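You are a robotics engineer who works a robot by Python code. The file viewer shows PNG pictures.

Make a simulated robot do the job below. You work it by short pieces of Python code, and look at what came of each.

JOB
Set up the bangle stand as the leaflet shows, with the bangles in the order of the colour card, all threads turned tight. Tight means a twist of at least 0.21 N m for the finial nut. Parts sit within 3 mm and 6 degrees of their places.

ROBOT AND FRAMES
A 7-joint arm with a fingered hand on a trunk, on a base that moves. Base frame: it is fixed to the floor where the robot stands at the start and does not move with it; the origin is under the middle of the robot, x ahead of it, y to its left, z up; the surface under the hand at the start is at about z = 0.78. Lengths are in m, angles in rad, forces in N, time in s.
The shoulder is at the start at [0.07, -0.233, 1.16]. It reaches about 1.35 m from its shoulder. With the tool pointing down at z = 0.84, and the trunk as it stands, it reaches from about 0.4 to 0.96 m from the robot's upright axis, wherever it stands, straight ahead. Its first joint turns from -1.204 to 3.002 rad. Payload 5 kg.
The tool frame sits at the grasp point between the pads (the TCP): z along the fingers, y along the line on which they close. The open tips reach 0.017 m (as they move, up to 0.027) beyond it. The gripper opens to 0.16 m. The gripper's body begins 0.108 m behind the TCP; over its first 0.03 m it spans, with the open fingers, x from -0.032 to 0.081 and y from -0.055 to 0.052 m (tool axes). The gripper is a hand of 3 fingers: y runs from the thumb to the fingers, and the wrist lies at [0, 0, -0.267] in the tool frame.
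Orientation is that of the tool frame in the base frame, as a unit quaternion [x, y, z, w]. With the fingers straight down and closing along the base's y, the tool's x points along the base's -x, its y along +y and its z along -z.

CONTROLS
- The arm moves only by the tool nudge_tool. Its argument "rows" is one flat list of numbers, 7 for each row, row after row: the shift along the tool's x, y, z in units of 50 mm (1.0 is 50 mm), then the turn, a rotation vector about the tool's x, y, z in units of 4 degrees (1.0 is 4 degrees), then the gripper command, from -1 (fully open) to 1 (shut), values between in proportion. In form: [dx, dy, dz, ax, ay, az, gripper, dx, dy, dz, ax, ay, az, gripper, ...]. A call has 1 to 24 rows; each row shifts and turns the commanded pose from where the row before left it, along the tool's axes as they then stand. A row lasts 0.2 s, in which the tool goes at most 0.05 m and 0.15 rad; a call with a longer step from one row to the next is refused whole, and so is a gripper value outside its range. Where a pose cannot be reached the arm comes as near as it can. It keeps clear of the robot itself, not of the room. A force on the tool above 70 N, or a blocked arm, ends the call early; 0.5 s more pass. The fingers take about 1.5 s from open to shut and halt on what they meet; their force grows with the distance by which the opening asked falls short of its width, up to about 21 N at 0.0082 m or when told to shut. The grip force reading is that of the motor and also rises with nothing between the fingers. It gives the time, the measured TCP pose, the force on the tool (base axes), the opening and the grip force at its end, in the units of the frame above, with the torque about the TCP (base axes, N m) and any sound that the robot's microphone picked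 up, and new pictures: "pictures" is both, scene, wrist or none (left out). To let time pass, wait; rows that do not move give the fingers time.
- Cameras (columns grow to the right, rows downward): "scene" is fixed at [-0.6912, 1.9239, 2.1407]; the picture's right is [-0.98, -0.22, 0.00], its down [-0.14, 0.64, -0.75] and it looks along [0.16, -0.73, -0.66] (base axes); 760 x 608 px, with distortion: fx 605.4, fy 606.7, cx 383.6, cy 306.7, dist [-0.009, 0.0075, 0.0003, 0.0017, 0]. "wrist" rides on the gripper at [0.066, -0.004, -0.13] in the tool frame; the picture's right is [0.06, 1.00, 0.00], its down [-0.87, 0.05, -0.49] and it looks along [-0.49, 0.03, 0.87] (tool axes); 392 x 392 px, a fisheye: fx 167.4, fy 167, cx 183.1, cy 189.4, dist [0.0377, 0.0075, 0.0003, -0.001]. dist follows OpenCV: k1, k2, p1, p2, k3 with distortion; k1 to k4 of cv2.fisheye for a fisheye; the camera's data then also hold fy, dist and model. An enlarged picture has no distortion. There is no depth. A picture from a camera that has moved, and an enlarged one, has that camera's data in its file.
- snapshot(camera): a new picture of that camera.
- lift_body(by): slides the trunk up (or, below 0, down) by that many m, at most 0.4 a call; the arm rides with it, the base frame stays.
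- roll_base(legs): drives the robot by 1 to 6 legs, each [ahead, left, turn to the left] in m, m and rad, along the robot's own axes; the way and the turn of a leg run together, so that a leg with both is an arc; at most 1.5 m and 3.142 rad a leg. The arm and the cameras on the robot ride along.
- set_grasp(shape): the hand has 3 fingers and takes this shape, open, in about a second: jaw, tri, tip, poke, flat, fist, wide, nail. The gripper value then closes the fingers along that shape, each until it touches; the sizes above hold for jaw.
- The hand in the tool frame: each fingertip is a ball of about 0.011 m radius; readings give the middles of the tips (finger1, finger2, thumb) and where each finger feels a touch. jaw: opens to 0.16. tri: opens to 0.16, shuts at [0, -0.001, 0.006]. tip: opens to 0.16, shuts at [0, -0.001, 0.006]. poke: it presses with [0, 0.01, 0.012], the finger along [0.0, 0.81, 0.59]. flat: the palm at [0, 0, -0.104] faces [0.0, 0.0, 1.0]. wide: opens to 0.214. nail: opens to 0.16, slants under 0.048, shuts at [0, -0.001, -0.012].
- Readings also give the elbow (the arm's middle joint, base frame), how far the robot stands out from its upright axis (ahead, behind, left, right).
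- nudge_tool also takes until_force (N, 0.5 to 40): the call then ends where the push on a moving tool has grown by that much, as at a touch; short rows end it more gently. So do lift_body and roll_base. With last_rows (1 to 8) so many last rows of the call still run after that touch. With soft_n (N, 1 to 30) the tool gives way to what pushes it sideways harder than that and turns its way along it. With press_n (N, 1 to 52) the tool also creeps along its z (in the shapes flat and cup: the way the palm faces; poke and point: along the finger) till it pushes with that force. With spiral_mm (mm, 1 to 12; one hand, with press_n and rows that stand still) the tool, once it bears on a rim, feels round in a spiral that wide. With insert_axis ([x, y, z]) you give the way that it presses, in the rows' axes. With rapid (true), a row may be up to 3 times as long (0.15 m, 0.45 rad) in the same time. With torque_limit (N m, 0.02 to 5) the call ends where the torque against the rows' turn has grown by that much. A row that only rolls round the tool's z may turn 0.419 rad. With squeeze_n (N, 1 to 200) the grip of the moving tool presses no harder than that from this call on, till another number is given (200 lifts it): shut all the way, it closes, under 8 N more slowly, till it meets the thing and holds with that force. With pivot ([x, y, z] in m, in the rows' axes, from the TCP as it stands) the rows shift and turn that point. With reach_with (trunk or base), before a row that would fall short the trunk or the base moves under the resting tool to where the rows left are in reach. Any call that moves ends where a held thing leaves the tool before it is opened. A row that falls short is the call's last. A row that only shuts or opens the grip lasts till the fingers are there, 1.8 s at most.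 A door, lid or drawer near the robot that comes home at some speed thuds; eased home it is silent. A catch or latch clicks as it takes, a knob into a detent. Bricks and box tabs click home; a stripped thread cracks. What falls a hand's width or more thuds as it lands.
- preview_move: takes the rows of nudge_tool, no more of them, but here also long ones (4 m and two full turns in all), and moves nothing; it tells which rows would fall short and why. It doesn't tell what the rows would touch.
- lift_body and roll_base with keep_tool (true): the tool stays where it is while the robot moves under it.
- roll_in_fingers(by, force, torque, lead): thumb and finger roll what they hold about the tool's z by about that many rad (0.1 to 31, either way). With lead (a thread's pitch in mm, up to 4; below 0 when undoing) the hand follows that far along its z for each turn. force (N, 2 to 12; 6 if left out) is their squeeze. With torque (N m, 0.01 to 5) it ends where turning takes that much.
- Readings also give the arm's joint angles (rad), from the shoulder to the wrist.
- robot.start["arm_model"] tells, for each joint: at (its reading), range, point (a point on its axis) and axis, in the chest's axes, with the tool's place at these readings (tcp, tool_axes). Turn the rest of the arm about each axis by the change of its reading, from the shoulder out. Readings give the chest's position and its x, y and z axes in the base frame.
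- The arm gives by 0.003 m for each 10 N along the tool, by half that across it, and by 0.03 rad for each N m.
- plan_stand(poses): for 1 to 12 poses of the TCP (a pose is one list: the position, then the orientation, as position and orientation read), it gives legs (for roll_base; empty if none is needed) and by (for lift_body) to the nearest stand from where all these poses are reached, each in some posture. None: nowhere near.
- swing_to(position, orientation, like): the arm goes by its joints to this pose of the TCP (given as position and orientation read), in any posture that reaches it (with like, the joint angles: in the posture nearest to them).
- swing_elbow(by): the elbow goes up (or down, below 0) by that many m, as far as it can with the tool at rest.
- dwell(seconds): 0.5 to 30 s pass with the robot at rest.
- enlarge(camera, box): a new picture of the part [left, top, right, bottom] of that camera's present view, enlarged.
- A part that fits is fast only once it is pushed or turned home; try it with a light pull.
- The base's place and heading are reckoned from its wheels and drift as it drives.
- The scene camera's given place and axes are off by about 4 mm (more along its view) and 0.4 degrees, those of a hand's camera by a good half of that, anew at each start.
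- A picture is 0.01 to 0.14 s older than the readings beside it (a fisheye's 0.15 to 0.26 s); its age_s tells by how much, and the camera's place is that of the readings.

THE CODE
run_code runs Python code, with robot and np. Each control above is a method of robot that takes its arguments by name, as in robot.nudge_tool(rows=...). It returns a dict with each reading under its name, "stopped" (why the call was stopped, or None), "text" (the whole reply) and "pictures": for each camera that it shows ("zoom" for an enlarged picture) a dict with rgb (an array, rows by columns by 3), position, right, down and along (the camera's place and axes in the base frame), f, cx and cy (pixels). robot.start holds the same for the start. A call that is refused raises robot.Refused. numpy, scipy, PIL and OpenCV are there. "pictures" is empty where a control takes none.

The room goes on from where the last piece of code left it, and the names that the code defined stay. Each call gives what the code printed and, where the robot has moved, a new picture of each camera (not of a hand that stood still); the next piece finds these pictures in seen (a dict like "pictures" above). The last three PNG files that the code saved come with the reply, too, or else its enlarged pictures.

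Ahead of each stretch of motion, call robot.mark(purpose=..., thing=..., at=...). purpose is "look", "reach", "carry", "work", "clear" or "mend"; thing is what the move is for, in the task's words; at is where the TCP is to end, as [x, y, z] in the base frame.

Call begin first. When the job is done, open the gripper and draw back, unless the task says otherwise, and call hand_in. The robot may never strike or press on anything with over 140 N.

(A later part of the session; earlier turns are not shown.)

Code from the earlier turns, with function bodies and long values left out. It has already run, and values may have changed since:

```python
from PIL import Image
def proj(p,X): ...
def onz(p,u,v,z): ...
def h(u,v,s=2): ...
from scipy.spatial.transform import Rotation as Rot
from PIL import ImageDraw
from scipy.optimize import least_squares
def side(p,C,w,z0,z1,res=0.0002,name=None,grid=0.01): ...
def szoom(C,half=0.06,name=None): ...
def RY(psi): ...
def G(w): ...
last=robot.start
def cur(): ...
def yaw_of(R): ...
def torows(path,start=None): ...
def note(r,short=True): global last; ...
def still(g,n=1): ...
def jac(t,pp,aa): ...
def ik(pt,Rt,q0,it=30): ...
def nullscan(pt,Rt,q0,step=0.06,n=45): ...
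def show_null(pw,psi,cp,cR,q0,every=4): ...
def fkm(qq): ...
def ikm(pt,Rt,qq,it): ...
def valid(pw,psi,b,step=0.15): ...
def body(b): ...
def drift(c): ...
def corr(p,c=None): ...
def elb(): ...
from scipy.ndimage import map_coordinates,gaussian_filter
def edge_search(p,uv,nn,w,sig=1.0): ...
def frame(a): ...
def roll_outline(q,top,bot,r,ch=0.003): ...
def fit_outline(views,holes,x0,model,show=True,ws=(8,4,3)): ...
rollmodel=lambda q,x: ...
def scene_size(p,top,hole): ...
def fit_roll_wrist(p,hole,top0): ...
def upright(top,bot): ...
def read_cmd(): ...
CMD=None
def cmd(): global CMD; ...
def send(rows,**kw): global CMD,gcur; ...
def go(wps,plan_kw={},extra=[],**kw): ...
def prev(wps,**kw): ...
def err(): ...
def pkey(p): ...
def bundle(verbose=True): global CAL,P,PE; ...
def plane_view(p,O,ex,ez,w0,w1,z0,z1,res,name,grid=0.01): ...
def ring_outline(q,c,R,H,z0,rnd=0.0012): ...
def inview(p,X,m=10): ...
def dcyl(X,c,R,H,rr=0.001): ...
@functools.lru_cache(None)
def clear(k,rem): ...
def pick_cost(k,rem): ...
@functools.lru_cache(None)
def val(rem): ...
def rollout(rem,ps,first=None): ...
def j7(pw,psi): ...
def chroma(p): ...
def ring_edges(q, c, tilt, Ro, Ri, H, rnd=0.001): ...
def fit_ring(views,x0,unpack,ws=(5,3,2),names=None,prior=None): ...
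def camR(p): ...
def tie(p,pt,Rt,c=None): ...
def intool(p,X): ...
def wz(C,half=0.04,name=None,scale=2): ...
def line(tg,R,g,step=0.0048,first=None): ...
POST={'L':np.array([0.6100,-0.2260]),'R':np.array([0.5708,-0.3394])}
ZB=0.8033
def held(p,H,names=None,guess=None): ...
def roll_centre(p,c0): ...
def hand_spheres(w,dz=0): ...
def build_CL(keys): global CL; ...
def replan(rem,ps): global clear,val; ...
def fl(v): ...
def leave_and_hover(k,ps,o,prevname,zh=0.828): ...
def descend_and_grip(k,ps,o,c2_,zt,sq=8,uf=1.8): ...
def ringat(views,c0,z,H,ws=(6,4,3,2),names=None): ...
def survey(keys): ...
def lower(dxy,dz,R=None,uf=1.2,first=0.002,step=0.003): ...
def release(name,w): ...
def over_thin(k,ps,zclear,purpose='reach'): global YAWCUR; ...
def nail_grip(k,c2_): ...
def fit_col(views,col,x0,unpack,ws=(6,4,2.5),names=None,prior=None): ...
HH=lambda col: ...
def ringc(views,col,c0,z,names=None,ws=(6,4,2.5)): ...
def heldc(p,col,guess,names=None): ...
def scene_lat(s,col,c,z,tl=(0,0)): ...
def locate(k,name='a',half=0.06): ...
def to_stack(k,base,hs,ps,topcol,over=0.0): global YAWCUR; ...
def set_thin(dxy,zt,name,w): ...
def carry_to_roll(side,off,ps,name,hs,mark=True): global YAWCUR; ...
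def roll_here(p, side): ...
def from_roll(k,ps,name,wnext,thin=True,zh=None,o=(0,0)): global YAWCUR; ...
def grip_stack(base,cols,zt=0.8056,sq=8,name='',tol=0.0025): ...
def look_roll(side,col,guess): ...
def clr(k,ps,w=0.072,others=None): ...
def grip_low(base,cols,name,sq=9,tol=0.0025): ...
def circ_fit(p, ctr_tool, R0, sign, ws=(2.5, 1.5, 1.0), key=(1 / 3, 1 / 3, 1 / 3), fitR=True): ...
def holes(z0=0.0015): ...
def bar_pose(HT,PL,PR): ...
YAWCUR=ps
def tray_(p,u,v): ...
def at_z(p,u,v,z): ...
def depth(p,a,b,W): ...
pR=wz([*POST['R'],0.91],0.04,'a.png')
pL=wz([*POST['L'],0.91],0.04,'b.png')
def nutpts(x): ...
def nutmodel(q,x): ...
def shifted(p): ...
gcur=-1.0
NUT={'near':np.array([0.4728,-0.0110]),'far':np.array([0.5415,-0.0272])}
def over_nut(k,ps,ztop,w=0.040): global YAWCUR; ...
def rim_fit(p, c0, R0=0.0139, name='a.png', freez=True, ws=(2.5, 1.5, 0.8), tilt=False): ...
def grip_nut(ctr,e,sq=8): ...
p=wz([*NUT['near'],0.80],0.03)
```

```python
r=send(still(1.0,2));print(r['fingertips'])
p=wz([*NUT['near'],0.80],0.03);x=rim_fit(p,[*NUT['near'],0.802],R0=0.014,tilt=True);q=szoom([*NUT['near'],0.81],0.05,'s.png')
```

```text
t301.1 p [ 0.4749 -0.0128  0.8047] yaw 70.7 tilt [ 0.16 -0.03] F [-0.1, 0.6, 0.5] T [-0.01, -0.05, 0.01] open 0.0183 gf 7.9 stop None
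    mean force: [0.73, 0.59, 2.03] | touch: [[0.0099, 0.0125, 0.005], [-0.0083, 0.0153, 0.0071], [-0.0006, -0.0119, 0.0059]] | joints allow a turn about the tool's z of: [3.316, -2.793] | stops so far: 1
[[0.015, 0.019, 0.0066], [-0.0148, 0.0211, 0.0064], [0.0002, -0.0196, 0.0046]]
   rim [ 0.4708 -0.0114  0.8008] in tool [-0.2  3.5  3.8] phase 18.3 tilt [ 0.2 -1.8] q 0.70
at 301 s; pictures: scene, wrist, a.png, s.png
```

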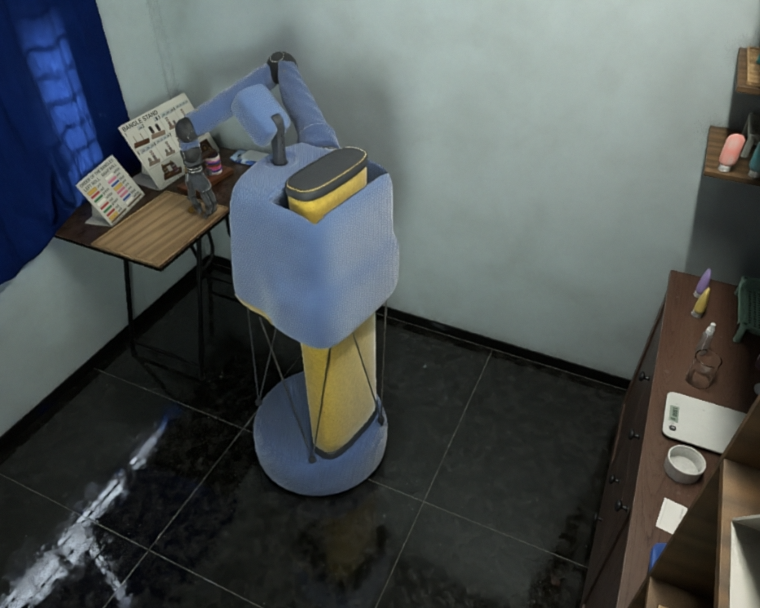

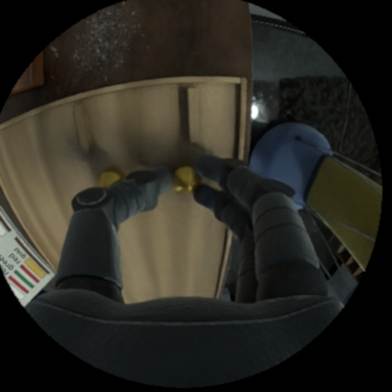

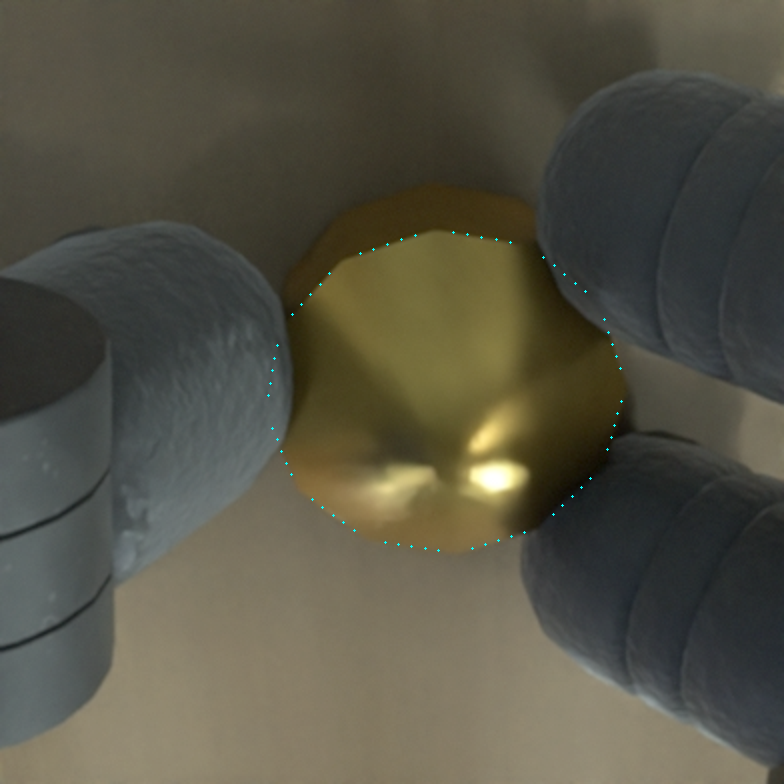

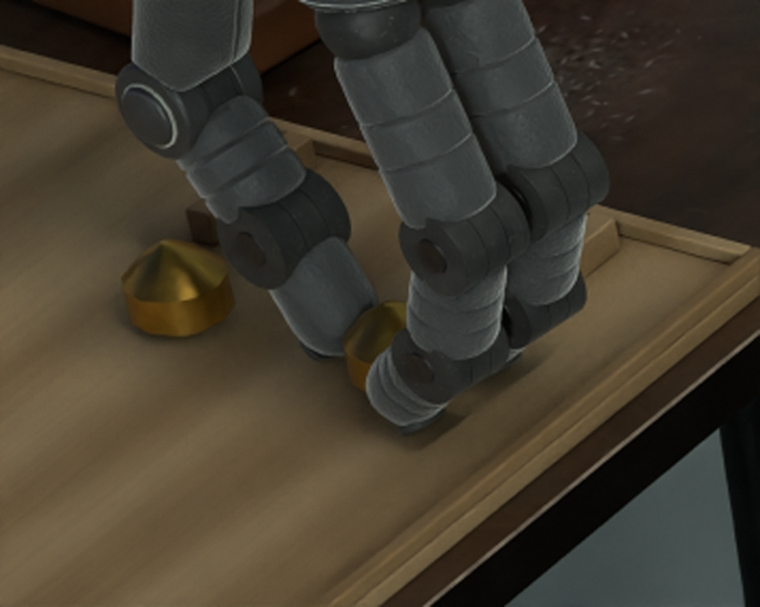

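```python
offn=np.array([-0.0002,0.0033,0.0036+0.0152])
tg=np.array([*POST['R'],0.9203])-RY(70.5).apply(offn)
robot.mark(purpose='carry',thing='finial nut onto the right post',at=fl(tg))
c,C=cmd();r=send(torows([(c+[0,0,z],C,1.0) for z in (0.002,0.006,0.010)],cmd())+still(1.0,3));print(r['fingertips'])
t,R=cur();p=wz(t+R.apply([0,0.003,0.004]),0.03);x=rim_fit(p,t+R.apply([0,0.003,0.004]),R0=0.014,tilt=True);q=szoom([*NUT['near'],0.81],0.04,'s.png')
```

```text
t302.4 p [ 0.4728 -0.0137  0.8143] yaw 70.7 tilt [0. 0.] F [-0.3, 0.1, -0.2] T [-0.01, 0.0, 0.0] open 0.0183 gf 7.6 stop None
    mean force: [0.18, 0.3, -0.62] | touch: [[0.0101, 0.0115, 0.0052], [-0.0093, 0.0152, 0.0057], [-0.0013, -0.0104, 0.0036]] | joints allow a turn about the tool's z of: [3.316, -2.793] | stops so far: 1
[[0.015, 0.019, 0.0066], [-0.0148, 0.0211, 0.0064], [0.0002, -0.0196, 0.0046]]
   rim [ 0.47   -0.0111  0.8107] in tool [-0.   3.7  3.4] phase 19.1 tilt [-0.4 -1.7] q 0.75
at 302 s; pictures: scene, wrist, a.png, s.png
```

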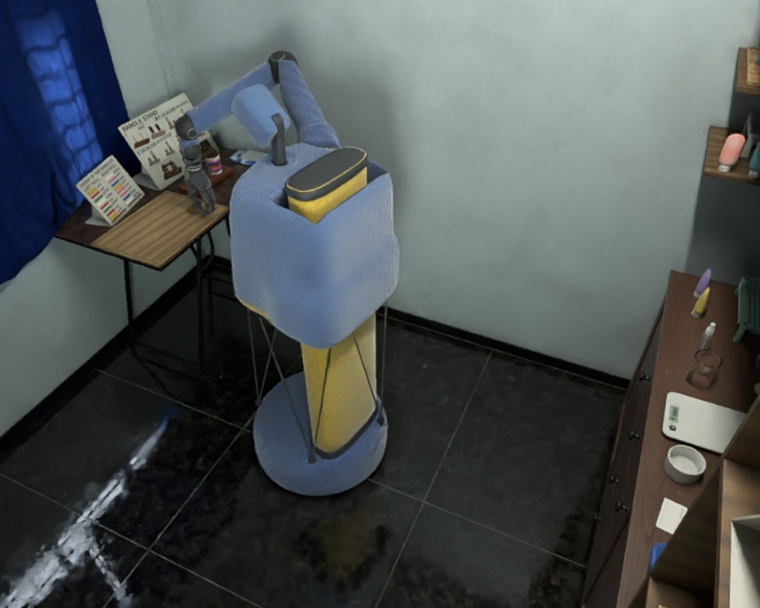

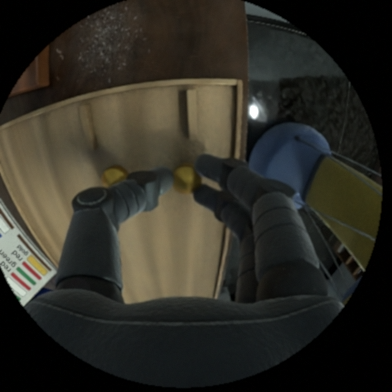

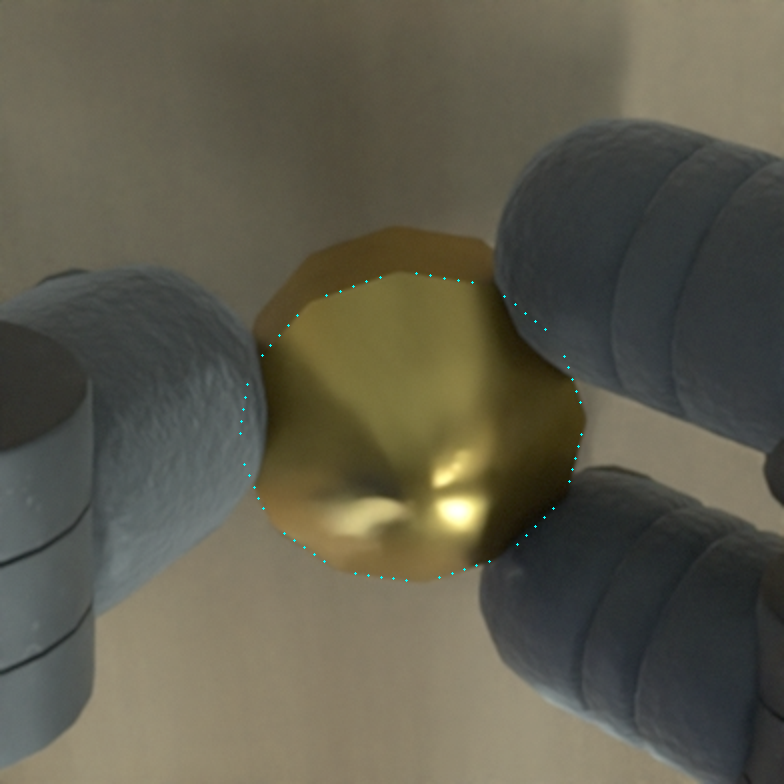

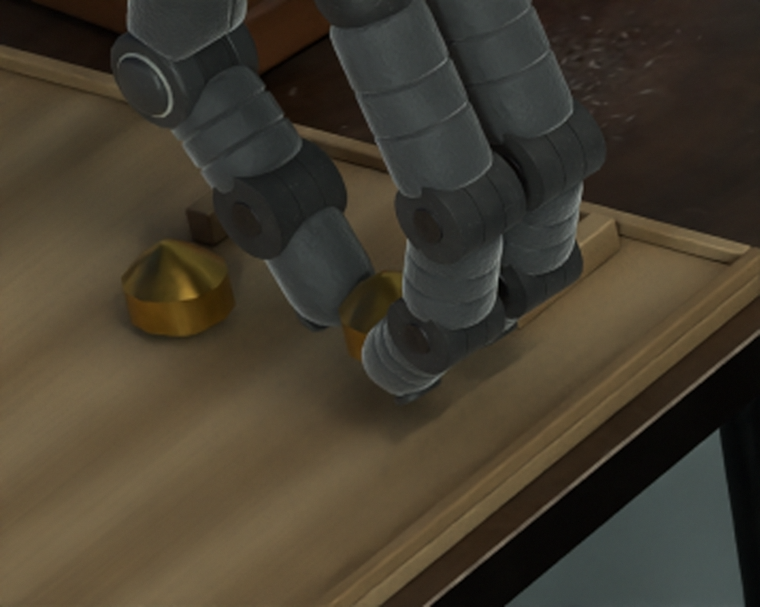

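```python
t,R=pR['tcp'];zt=t[2]-0.9203
ct,rt,ql=circ_fit(pR,[*intool(pR,np.array([*POST['R'],0.9203]))[:2],zt],0.0039,-1,ws=(1.5,0.8),key=(.5,.5,-.8));tipR=t+R.apply(ct);print('tip',tipR,rt,ql)
wR,ql=ringc([pR],'white',POST['R'],ZB+0.0684,'c');print('white',wR,ql,'tip-white',(tipR[:2]-wR)*1e3)
cornR=[onz(corr(pR),*h(*u),0.9073) for u in ((272,251),(532,270))];print([(c_[:2]-tipR[:2]).round(4) for c_ in cornR])
baseR=[onz(corr(pR),*h(*u),ZB) for u in ((111,21),(690,74))];print([(c_[:2]-tipR[:2]).round(4) for c_ in baseR])
t,R=pL['tcp'];print('left tip',onz(corr(pL),*h(408,435),0.9203))
def nut_to_post(side,offn,ps=70.5):
    global YAWCUR
    c,C=cmd();Rg=RY(ps);tg=np.array([*POST[side],0.9203+0.005])-Rg.apply(offn)
    d=tg[:2]-c[:2];L=np.linalg.norm(d);d/=L;toL=np.dot(POST['L']-c[:2],d)
    wps=[dict(p=[c[0],c[1],0.865],R=C,r=0.035,v=0.025),dict(p=[*(c[:2]+d*(min(L,toL)-0.07)),0.96],R=Rg,r=0.045),dict(p=[tg[0],tg[1],0.96],r=0.015),dict(p=tg)]
    r=go(wps,plan_kw=dict(vmax=0.032,acc=0.008,v0=0.003),extra=still(1.0,2));YAWCUR=ps;elb();return r
offn=np.array([0.0,0.0036,0.0186])
r=nut_to_post('R',offn)
t,R=cur();p=wz(t+R.apply([0,0.003,0.004]),0.03);x=rim_fit(p,t+R.apply([0,0.003,0.004]),R0=0.014,tilt=True)
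p2=wz([*POST['R'],0.89],0.075,'b.png');w2,ql=ringc([p2],'white',POST['R'],ZB+0.0684,'c');print(w2,ql,'tip now',w2+tipR[:2]-wR,'minus nut',(w2+tipR[:2]-wR-x[:2])*1e3,p['tcp'][0]-cmd()[0])
q=szoom([*POST['R'],0.925],0.04,'s.png')
```

```text
tip [ 0.57035844 -0.34113484  0.92028974] 0.004078294616839259 0.82
white [ 0.57059231 -0.34135271] 0.35 tip-white [-0.23387285  0.21787827]
[array([ 0.0074, -0.0237]), array([-0.0205, -0.0141])]
[array([ 0.0289, -0.0774]), array([-0.0721, -0.0414])]
left tip [ 0.60995629 -0.22765002  0.9203    ]
t306.6 p [ 0.5739 -0.3421  0.9437] yaw 70.7 tilt [ 0.16 -0.03] F [-0.3, -0.4, 0.5] T [0.01, 0.03, 0.04] open 0.0175 gf 8.5 stop None
    mean force: [0.26, -0.02, -0.9] | touch: [[0.0106, 0.0119, 0.0048], [-0.0098, 0.0147, 0.0058], [-0.0018, -0.0101, 0.0042]] | joints allow a turn about the tool's z of: [4.189, -1.92] | stops so far: 1
   elbow [0.145, -0.2596, 1.3667] wall 0.231 j [2.075, 0.616, -2.281, 1.22, -1.332, 0.51, -1.115] trunk [-0.55, 0.39]
   rim [ 0.5702 -0.3408  0.9403] in tool [-0.   3.4  3.5] phase 18.8 tilt [-0.5 -1.2] q 0.75
[ 0.56988605 -0.34113772] 0.38 tip now [ 0.56965218 -0.34091984] minus nut [-0.50325635 -0.16857083] [-4.09025290e-04  5.17615565e-04 -4.97095798e-05]
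at 307 s; pictures: scene, wrist, b.png, c.png, s.png
```

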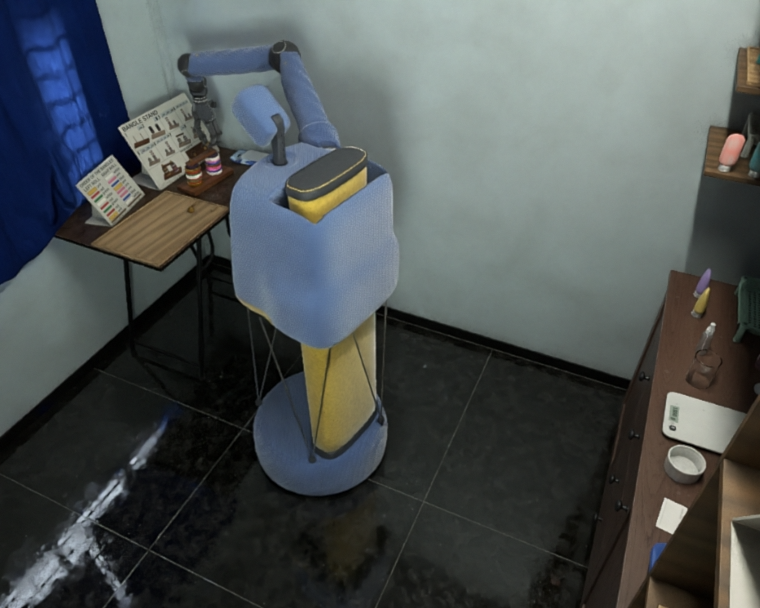

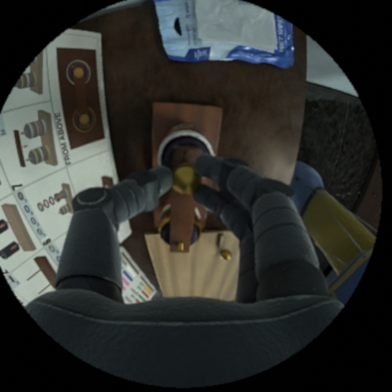

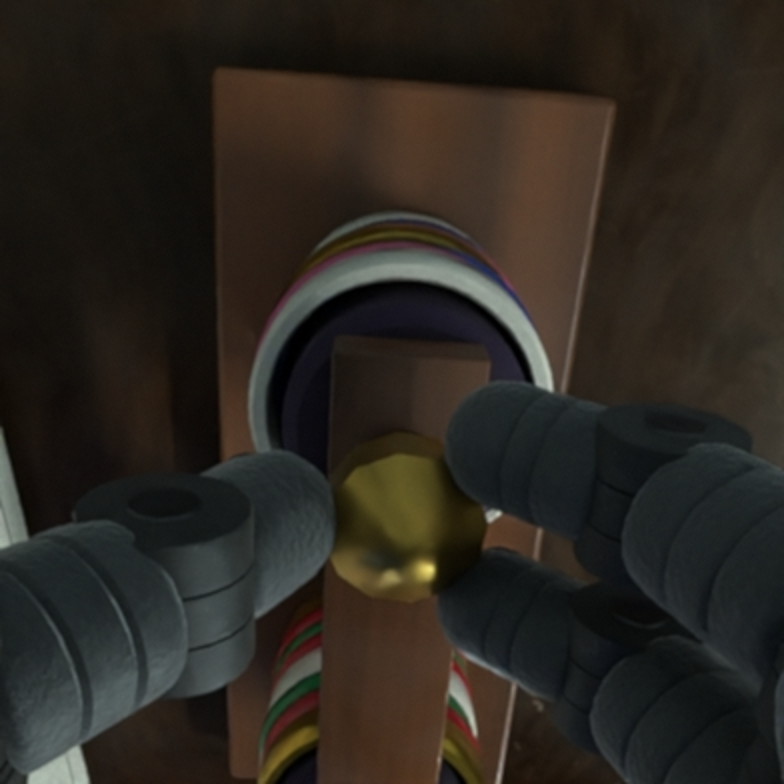

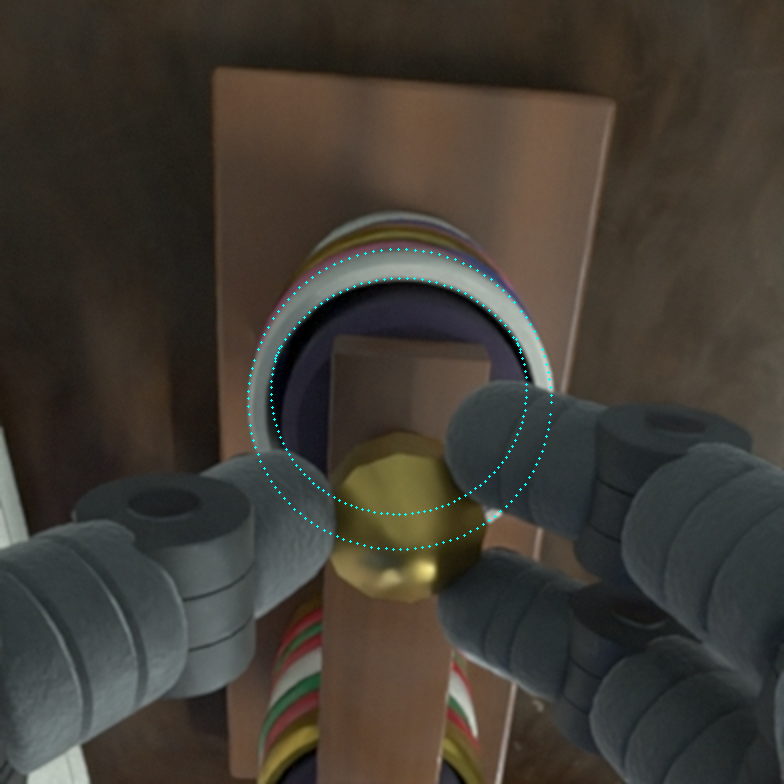

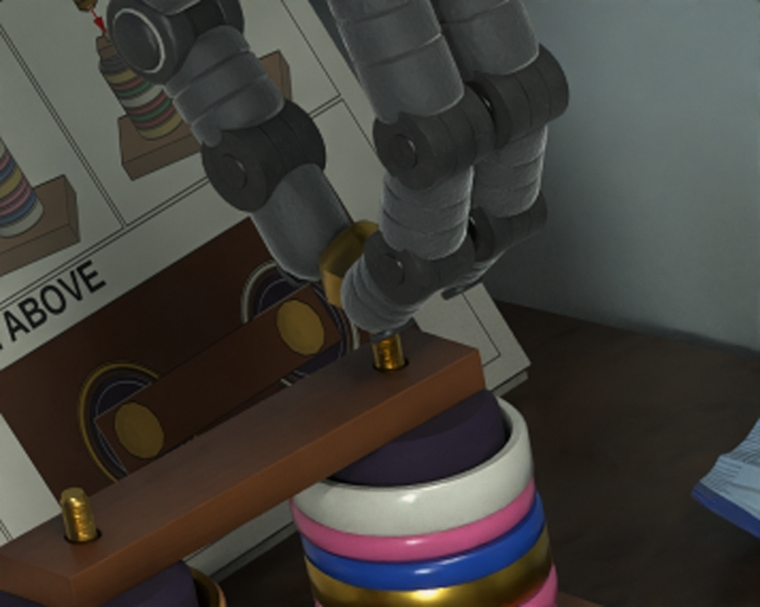

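```python
cn=[onz(corr(p2),*h(*u),0.9073) for u in ((333,353),(490,363))]
print('bar',[((a[:2]-(b[:2]-tipR[:2])-x[:2])*1e3).round(1) for a,b in zip(cn,cornR)])
bn=[onz(corr(p2),*h(*u),ZB) for u in ((214,70),(615,102))]
print('base',[((a[:2]-(b[:2]-tipR[:2])-x[:2])*1e3).round(1) for a,b in zip(bn,baseR)])
pl=wz([*POST['L'],0.915],0.03,'a.png')
print(proj(corr(pl),np.array([0.60996,-0.22765,0.9203]))*2)
```

```text
bar [array([-0.6, -0.1]), array([-0.7,  0.2])]
base [array([-0.7, -0.9]), array([-0.9, -0.6])]
[[418.15149758 419.14108268]]
at 307 s; pictures: a.png
```

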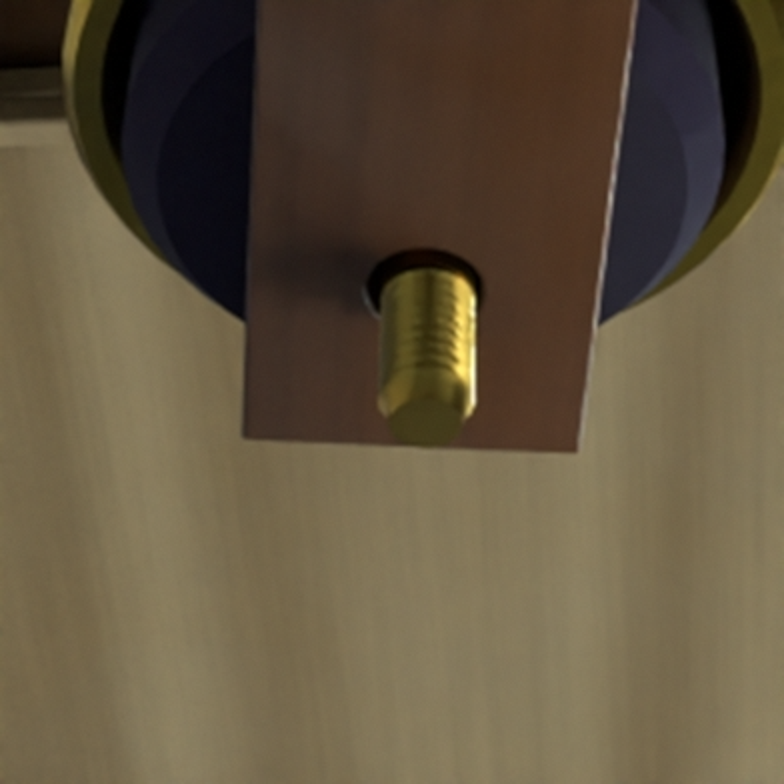

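```python
c,C=cmd()
zs=[c[2]-0.001,c[2]-0.003]+list(np.arange(c[2]-0.005,0.9285,-0.002))
r=send(torows([(np.array([c[0]-0.00075,c[1],z]),C,1.0) for z in zs],cmd()),until_force=2.5);print(r['text'])
t,R=cur();p=wz(t+R.apply([0,0.003,0.004]),0.03);x=rim_fit(p,t+R.apply([0,0.003,0.004]),R0=0.014,tilt=True)
p2=wz([*POST['R'],0.89],0.075);w2,ql=ringc([p2],'white',POST['R'],ZB+0.0684,'c');print(w2,ql,'tip now',w2+tipR[:2]-wR,'minus nut',(w2+tipR[:2]-wR-x[:2])*1e3,p['tcp'][0],cmd()[0])
q=szoom([*POST['R'],0.925],0.04,'s.png')
```

```text
t309.0 p [ 0.5733 -0.3419  0.9297] yaw 70.7 tilt [0.09 0.07] F [1.7, 3.3, -0.4] T [0.01, 0.02, -0.01] open 0.0174 gf 7.6 stop stopped in row 8: the force on the tool changed by as much as was asked; the commanded pose now lies on the row's line, as far along as the tool got
    touch: [[0.0102, 0.0121, 0.005], [-0.0086, 0.0147, 0.0054], [0.0001, -0.0108, 0.0054]] | joints allow a turn about the tool's z of: [4.189, -1.92] | stops so far: 1 | stopped in row 8: the force on the tool changed by as much as was asked; the commanded pose now lies on the row's line, as far along as the tool got
time: 309.0
position: [0.5733, -0.3419, 0.9297]
orientation: [-0.579, 0.816, 0.0, 0.001]
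ft_force: [1.7, 3.3, -0.4]
ft_torque: [0.01, 0.02, -0.01]
opening: 0.0174
grasp_force: 7.6
shape: tip
fingertips: [[0.015, 0.019, 0.0066], [-0.0151, 0.02, 0.006], [0.0002, -0.0196, 0.0046]]
touch: [[0.0102, 0.0121, 0.005], [-0.0086, 0.0147, 0.0054], [0.0001, -0.0108, 0.0054]]
joint angles: [2.059, 0.623, -2.278, 1.227, -1.319, 0.497, -1.107]
elbow: [0.142, -0.2594, 1.3566]
joints allow a turn about the tool's z of: [4.189, -1.92]
trunk travel left (down, up): [-0.549, 0.391]
robot x, y, heading: [-0.1102, 0.429, -0.399]
stands out: [1.002, 0.28, 0.28, 0.642]
chest position: [-0.1036, 0.4213, 1.1584]
chest axes: [[0.9216, -0.3882, -0.0053], [0.3882, 0.9216, 0.0042], [0.0032, -0.0059, 1.0]]
stops so far: 1
stopped in row 8: the force on the tool changed by as much as was asked; the commanded pose now lies on the row's line, as far along as the tool got
   rim [ 0.5703 -0.3406  0.927 ] in tool [-0.2  3.   3.2] phase 18.9 tilt [ 0.1 -0.4] q 0.73
[ 0.57077085 -0.34098644] 0.4 tip now [ 0.57053698 -0.34076857] minus nut [ 0.20180829 -0.20883114] [ 0.57305753 -0.3417143   0.93019184] [ 0.57310755 -0.34212525  0.93006667]
at 309 s; pictures: scene, wrist, a.png, c.png, s.png
```

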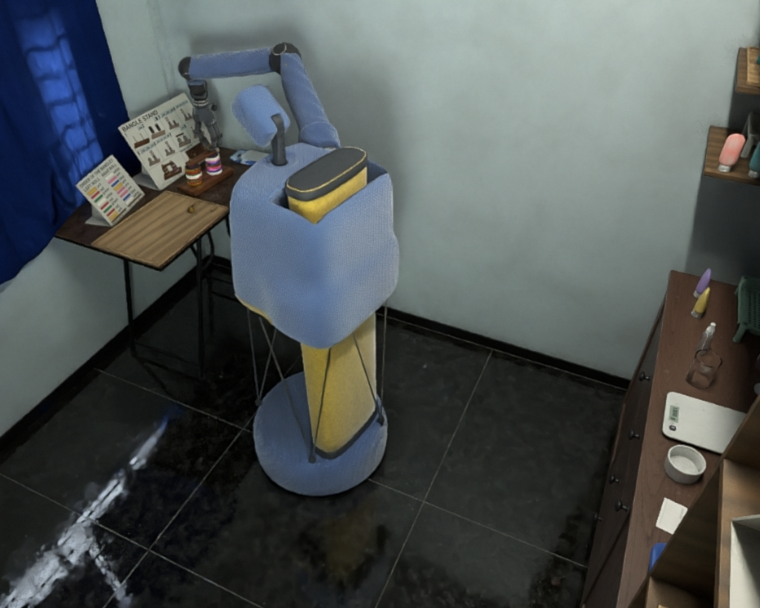

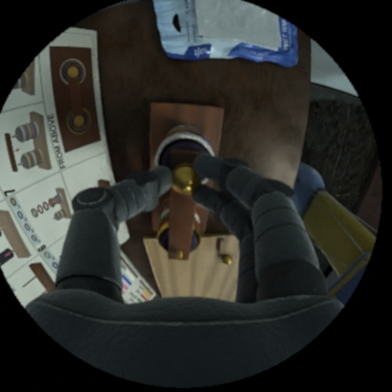

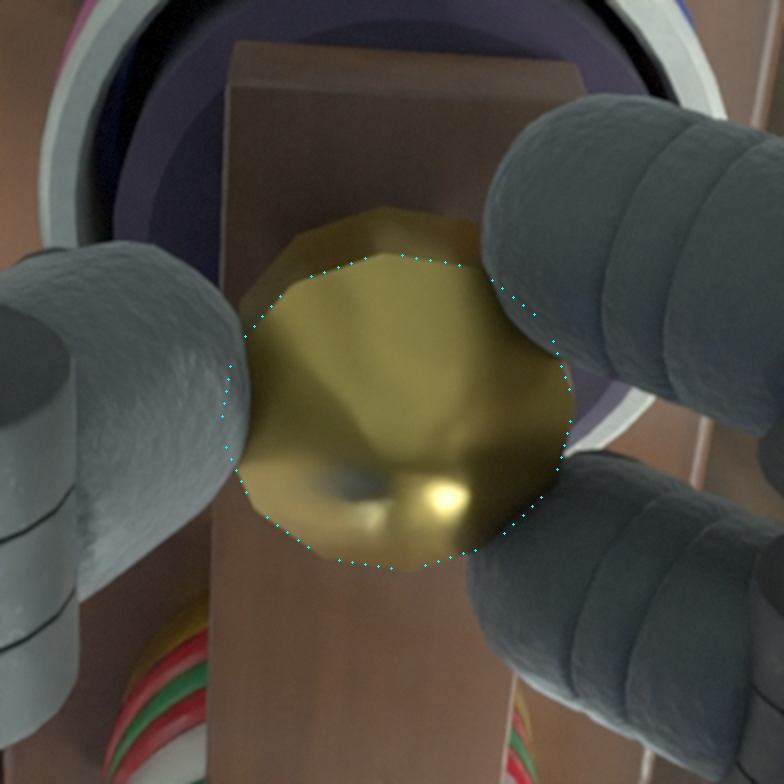

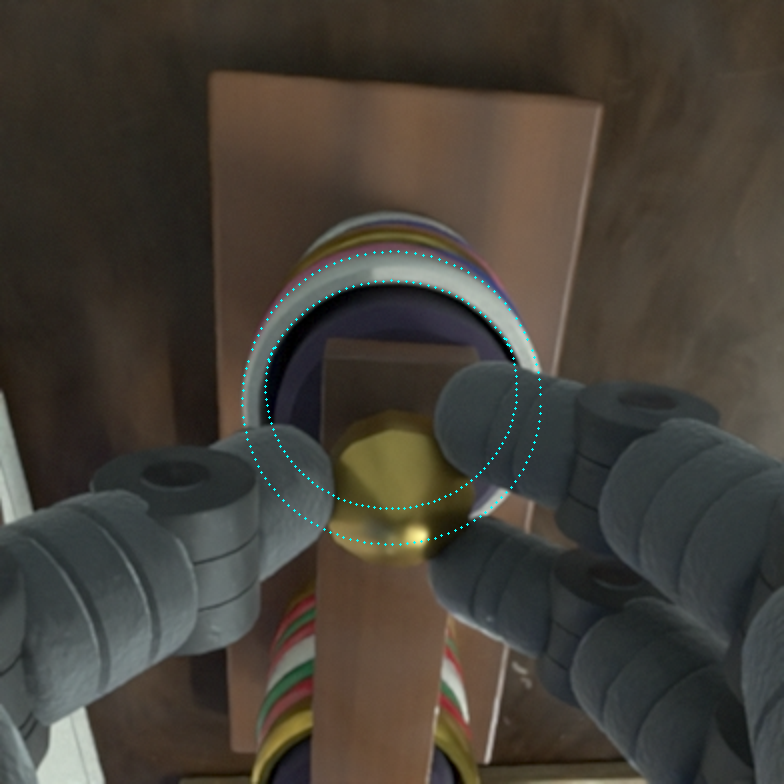

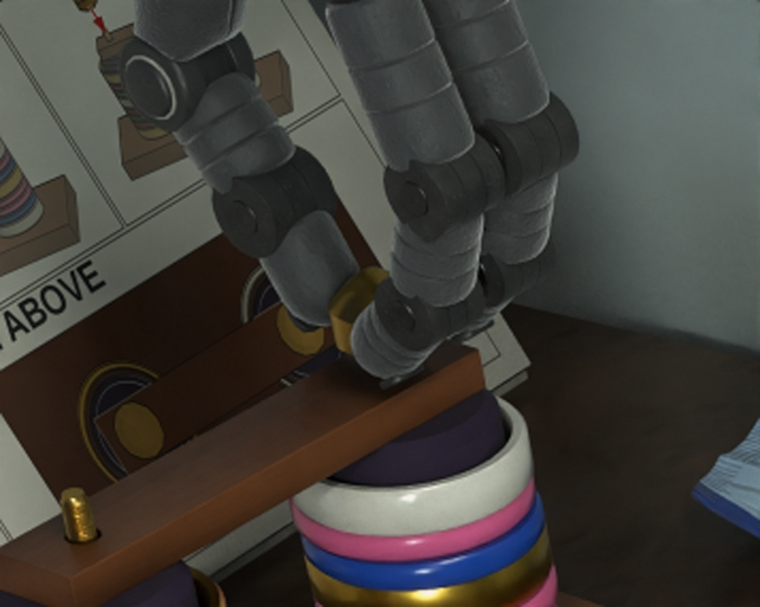

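```python
c,C=cmd()
robot.mark(purpose='work',thing='finial nut on the right post',at=fl([c[0],c[1],0.926]))
r=send(torows([(np.array([c[0]+0.0003,c[1]+0.0006,c[2]-dz]),C,1.0) for dz in (0.0003,0.0012,0.0021,0.003,0.004)],cmd())+still(1.0,2),until_force=5)
t,R=cur();p=wz(t+R.apply([0,0.003,0.004]),0.03);x=rim_fit(p,t+R.apply([0,0.003,0.004]),R0=0.014,tilt=True);print(p['tcp'][0],cmd()[0])
q=szoom([*POST['R'],0.92],0.03,'s.png')
```

```text
t310.7 p [ 0.5736 -0.3417  0.9293] yaw 70.7 tilt [0. 0.] F [-1.5, 0.2, 1.4] T [-0.01, 0.04, -0.02] open 0.0174 gf 7.9 stop stopped in row 6: the force on the tool changed by as much as was asked; the commanded pose now lies on the row's line, as far along as the tool got
    touch: [[0.0092, 0.0122, 0.0046], [-0.0091, 0.0143, 0.0063], [-0.0006, -0.0114, 0.003]] | joints allow a turn about the tool's z of: [4.189, -1.92] | stops so far: 1 | stopped in row 6: the force on the tool changed by as much as was asked; the commanded pose now lies on the row's line, as far along as the tool got
   rim [ 0.5704 -0.3405  0.9266] in tool [0. 3. 3.] phase 19.3 tilt [0.3 0.1] q 0.72
[ 0.57323773 -0.34141859  0.92958003] [ 0.57310777 -0.34175768  0.92907901]
at 311 s; pictures: scene, wrist, a.png, s.png
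```

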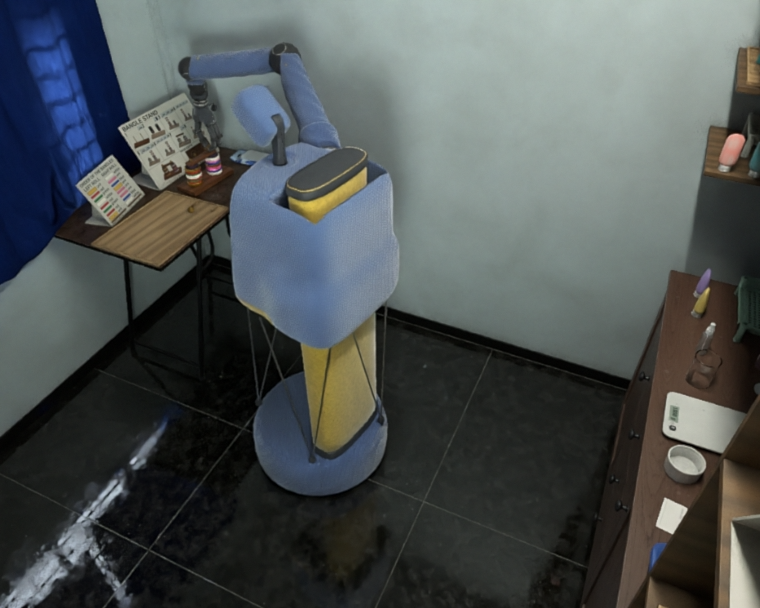

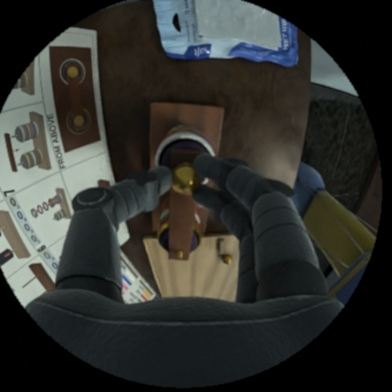

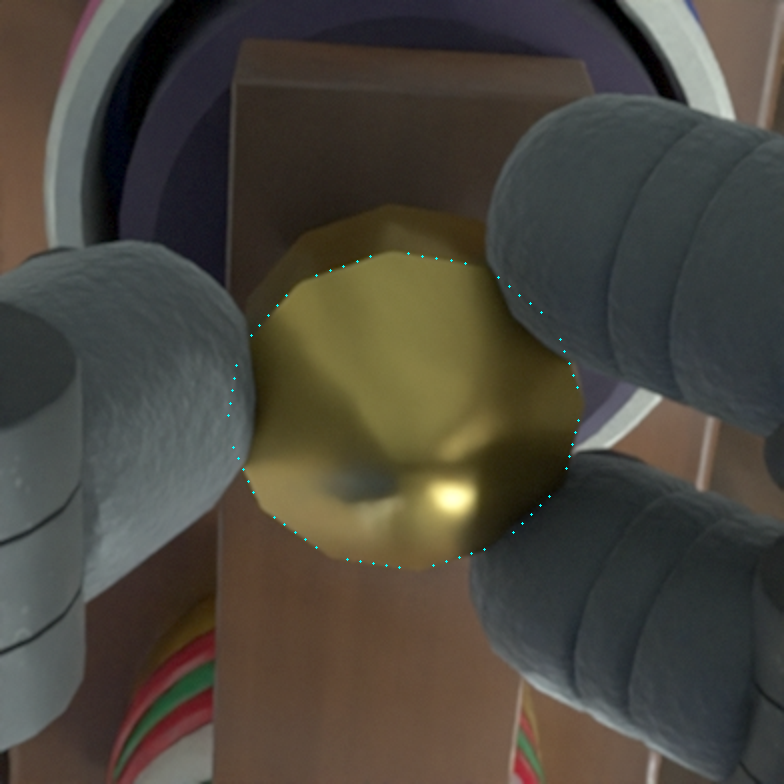

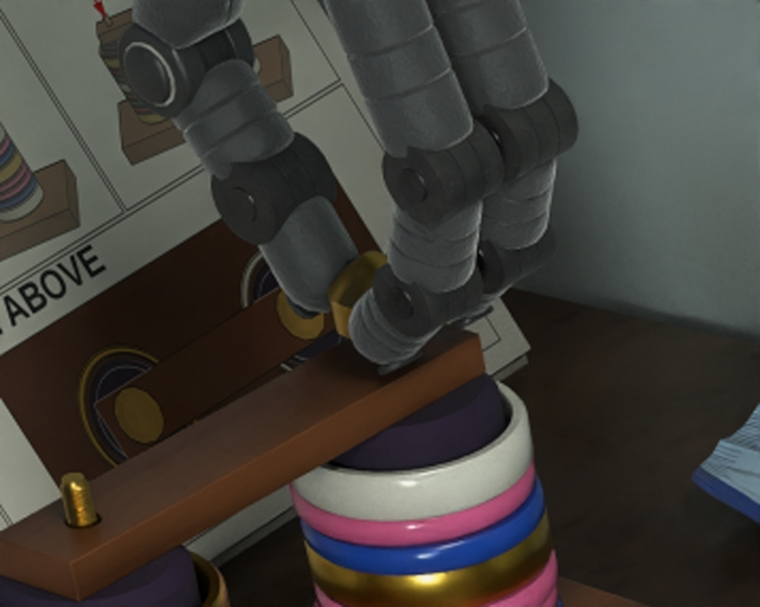

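```python
def rollit(by,torque=0.27,force=6,lead=1.25):
    global CMD,gcur
    kw=dict(by=by,force=force,torque=torque)
    if lead: kw['lead']=lead
    r=robot.roll_in_fingers(**kw);CMD=None;note(r);gcur=G(r['opening']);print(r['fingertips']);return r
r=rollit(3.1,torque=0.2)
t,R=cur();p=wz([*POST['R'],0.926],0.03);x=rim_fit(p,[*POST['R'],0.926],R0=0.014,tilt=True);print(p['tcp'][0],cmd()[0])
q=szoom([*POST['R'],0.92],0.03,'s.png')
```

```text
t319.2 p [ 0.5666 -0.3414  0.927 ] yaw -107.0 tilt [0. 0.] F [0.2, 0.1, 0.1] T [-0.01, 0.03, -0.01] open 0.0257 gf 0.0 stop None
    mean force: [-0.03, 0.31, 0.08] | stops so far: 1 | fingers rolled: 3.107 | strokes: 2
[[0.0145, 0.0237, 0.0058], [-0.0154, 0.0246, 0.0059], [0.0001, -0.0251, 0.0048]]
   rim [ 0.571  -0.3399  0.9264] in tool [1.7 3.7 0.7] phase 25.7 tilt [-0.3 -0.1] q 0.83
[ 0.56699002 -0.34053024  0.92704969] [ 0.56700243 -0.33949208  0.92681911]
at 319 s; pictures: scene, wrist, a.png, s.png
```

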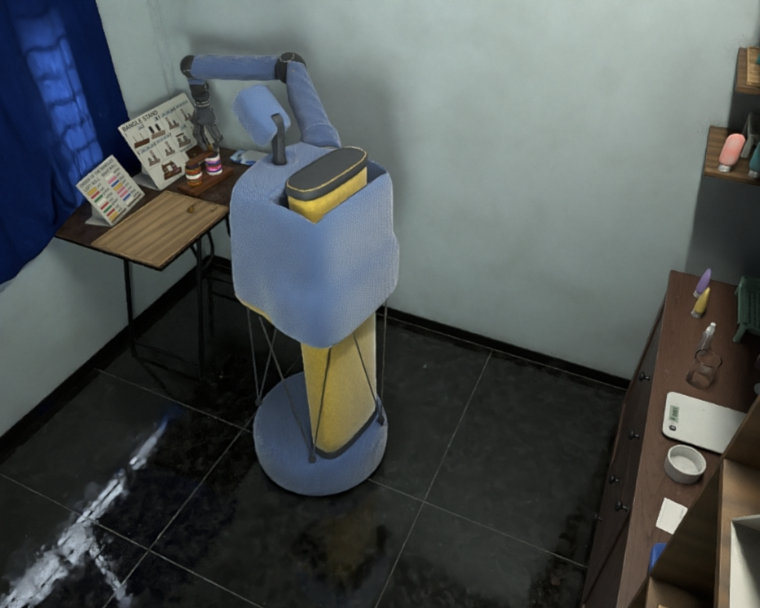

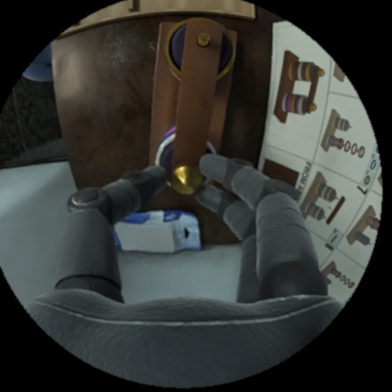

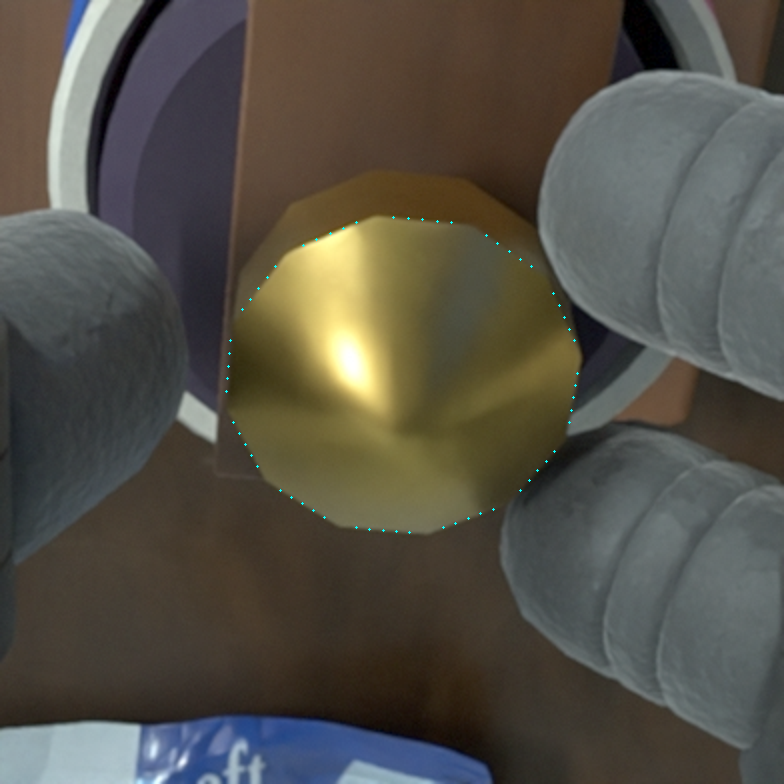

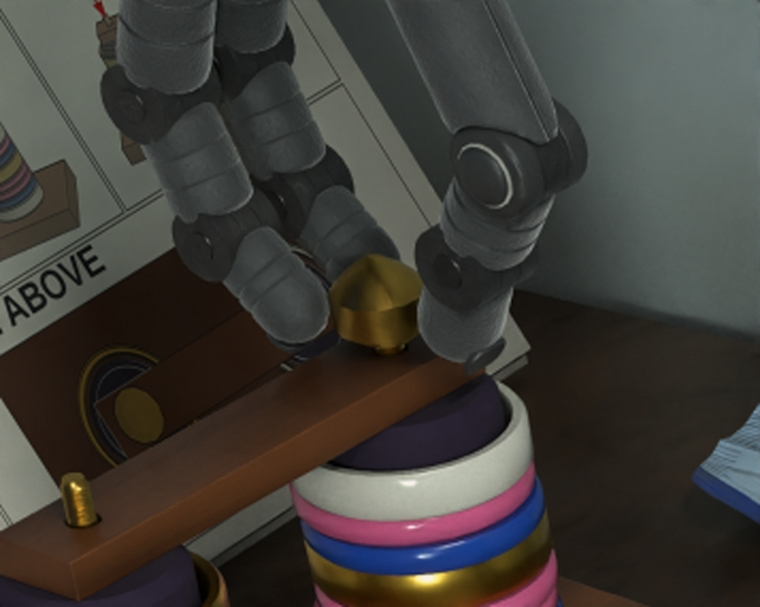

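```python
print(last['text']);elb()
q=szoom([*POST['R'],0.92],0.02)
uv=proj(corr(q),np.array([*POST['R'],0.92]))[0]
im,e=side(shifted(q),POST['R'],0.03,0.89,0.945,res=0.00008,name='a.png',grid=0.002);SR0=q
for n in (-60,-240,-280,-290,60):
    pv=robot.preview_move(rows=[0,0,0,0,0,n/4,gcur]);print(n,pv['text'][:600].replace('\n',' | '))
```

```text
time: 319.2
position: [0.5666, -0.3414, 0.927]
orientation: [0.804, 0.595, 0.0, 0.0]
ft_force: [0.2, 0.1, 0.1]
mean force: [-0.03, 0.31, 0.08]
ft_torque: [-0.01, 0.03, -0.01]
opening: 0.0257
grasp_force: 0.0
shape: tip
fingertips: [[0.0145, 0.0237, 0.0058], [-0.0154, 0.0246, 0.0059], [0.0001, -0.0251, 0.0048]]
joint angles: [1.96, 0.681, -2.049, 1.211, -1.464, 0.351, 1.946]
elbow: [0.1367, -0.2809, 1.3149]
trunk travel left (down, up): [-0.549, 0.391]
robot x, y, heading: [-0.1102, 0.429, -0.399]
stands out: [0.995, 0.28, 0.28, 0.663]
chest position: [-0.1043, 0.4217, 1.1599]
chest axes: [[0.9215, -0.3883, -0.0052], [0.3883, 0.9215, 0.0046], [0.003, -0.0063, 1.0]]
stops so far: 1
fingers rolled: 3.107
strokes: 2
   elbow [0.1367, -0.2809, 1.3149] wall 0.208 j [1.96, 0.681, -2.049, 1.211, -1.464, 0.351, 1.946] trunk [-0.549, 0.391]
-60 every row is in reach | fingertips at the last pose, as now bent (base frame): [[0.574, -0.312, 0.921], [0.595, -0.334, 0.921], [0.549, -0.357, 0.922]]
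-240 every row is in reach | fingertips at the last pose, as now bent (base frame): [[0.56, -0.367, 0.921], [0.539, -0.345, 0.921], [0.585, -0.323, 0.922]]
-280 every row is in reach | fingertips at the last pose, as now bent (base frame): [[0.579, -0.365, 0.921], [0.549, -0.362, 0.921], [0.57, -0.315, 0.922]]
-290 every row is in reach | fingertips at the last pose, as now bent (base frame): [[0.583, -0.363, 0.921], [0.553, -0.365, 0.921], [0.566, -0.315, 0.922]]
60 every row is in reach | fingertips at the last pose, as now bent (base frame): [[0.587, -0.36, 0.921], [0.558, -0.367, 0.921], [0.561, -0.316, 0.922]]
at 319 s; pictures: scene, wrist, a.png
```

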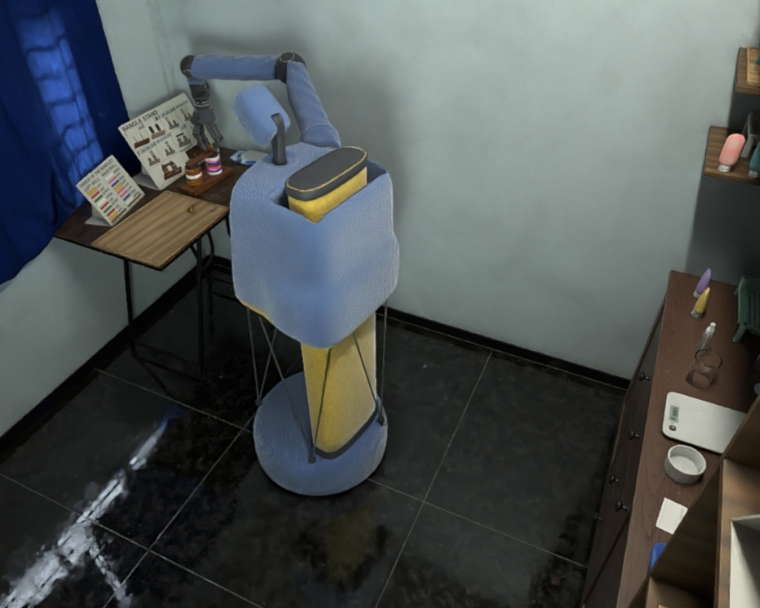

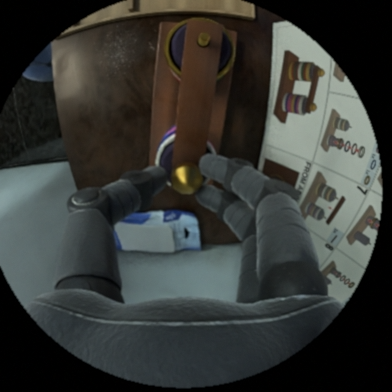

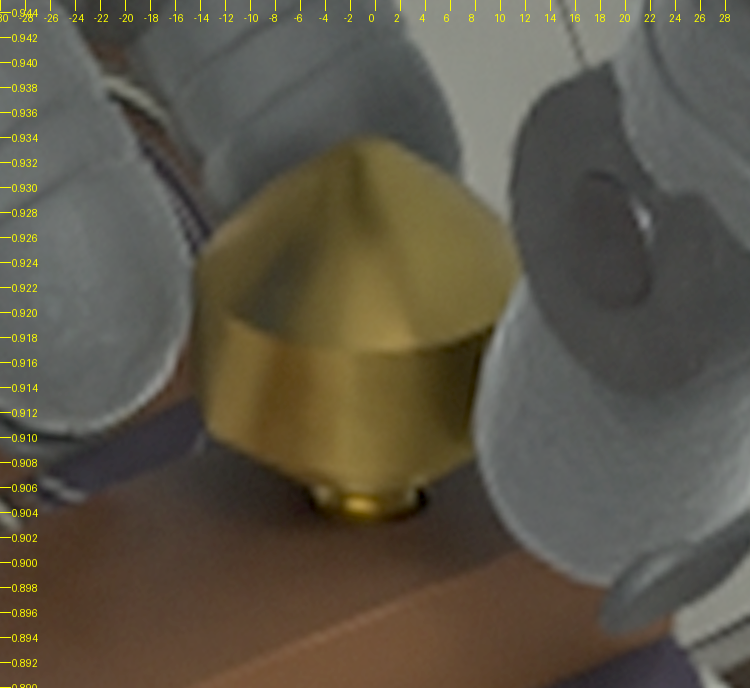

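```python
AX={'R':np.array([0.5700,-0.3405])};OY=0.0032
def unwrap_yaw(): 
    y=yaw_of(cmd()[1]);j=last['joint angles'][6];y0=70.7-np.degrees(j+1.11)
    return y+360*round((y0-y)/360)
def wind_back(side,yaw1,z,w=0.032,oy=0.0024):
    c,C=cmd();y0=unwrap_yaw();tot=yaw1-y0
    rows=torows([(np.array([*AX[side],z])-C.apply([0,oy,0]),C,G(w))],cmd())
    n=int(np.ceil(abs(tot)/23.5-1))+2;wt=np.ones(n);wt[[0,-1]]=0.5;wt*=tot/wt.sum()
    r=send(rows)
    rows=sum([[0,0,0,0,0,float(-a/4),G(w)] for a in wt],[])
    return psend(rows,[0,oy,0])
def psend(rows,piv,**kw):
    global CMD,gcur
    r=robot.nudge_tool(rows=rows,pivot=[float(v) for v in piv],**kw);CMD=None;gcur=rows[-1];return note(r)
print(unwrap_yaw())
c,C=cmd();robot.mark(purpose='work',thing='finial nut on the right post',at=fl([*AX['R'],0.9268]))
r=wind_back('R',155,0.9278);elb()
p=wz([*POST['R'],0.926],0.03);x=rim_fit(p,[*POST['R'],0.926],R0=0.014);print(p['tcp'][0],cmd()[0],cmd()[0]+cmd()[1].apply([0,0.0024,0]))
```

```text
-106.86010836629495
t319.9 p [ 0.5683 -0.3404  0.929 ] yaw -107.0 tilt [0. 0.] F [-0.1, -0.2, 0.1] T [0.01, 0.0, -0.01] open 0.0314 gf 0.1 stop None
    joints allow a turn about the tool's z of: [1.047, -5.061] | stops so far: 1
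t323.1 p [ 0.5721 -0.339   0.9281] yaw 155.0 tilt [0.16 0.2 ] F [-0.4, -0.3, 1.0] T [-0.02, 0.01, 0.0] open 0.0313 gf 0.1 stop None
    joints allow a turn about the tool's z of: [5.585, -0.524] | stops so far: 1
   elbow [0.151, -0.2372, 1.4049] wall 0.254 j [2.157, 0.559, -2.51, 1.286, -1.121, 0.628, -2.464] trunk [-0.549, 0.391]
   rim [ 0.5714 -0.3406  0.9269] in tool [1.  1.2 1.1] phase 26.0 tilt [ 0. -0.] q 0.93
[ 0.57099251 -0.33913699  0.92803636] [ 0.57128938 -0.33934572  0.92802398] [ 0.57027427 -0.34152048  0.92802698]
at 323 s; pictures: scene, wrist, a.png
```

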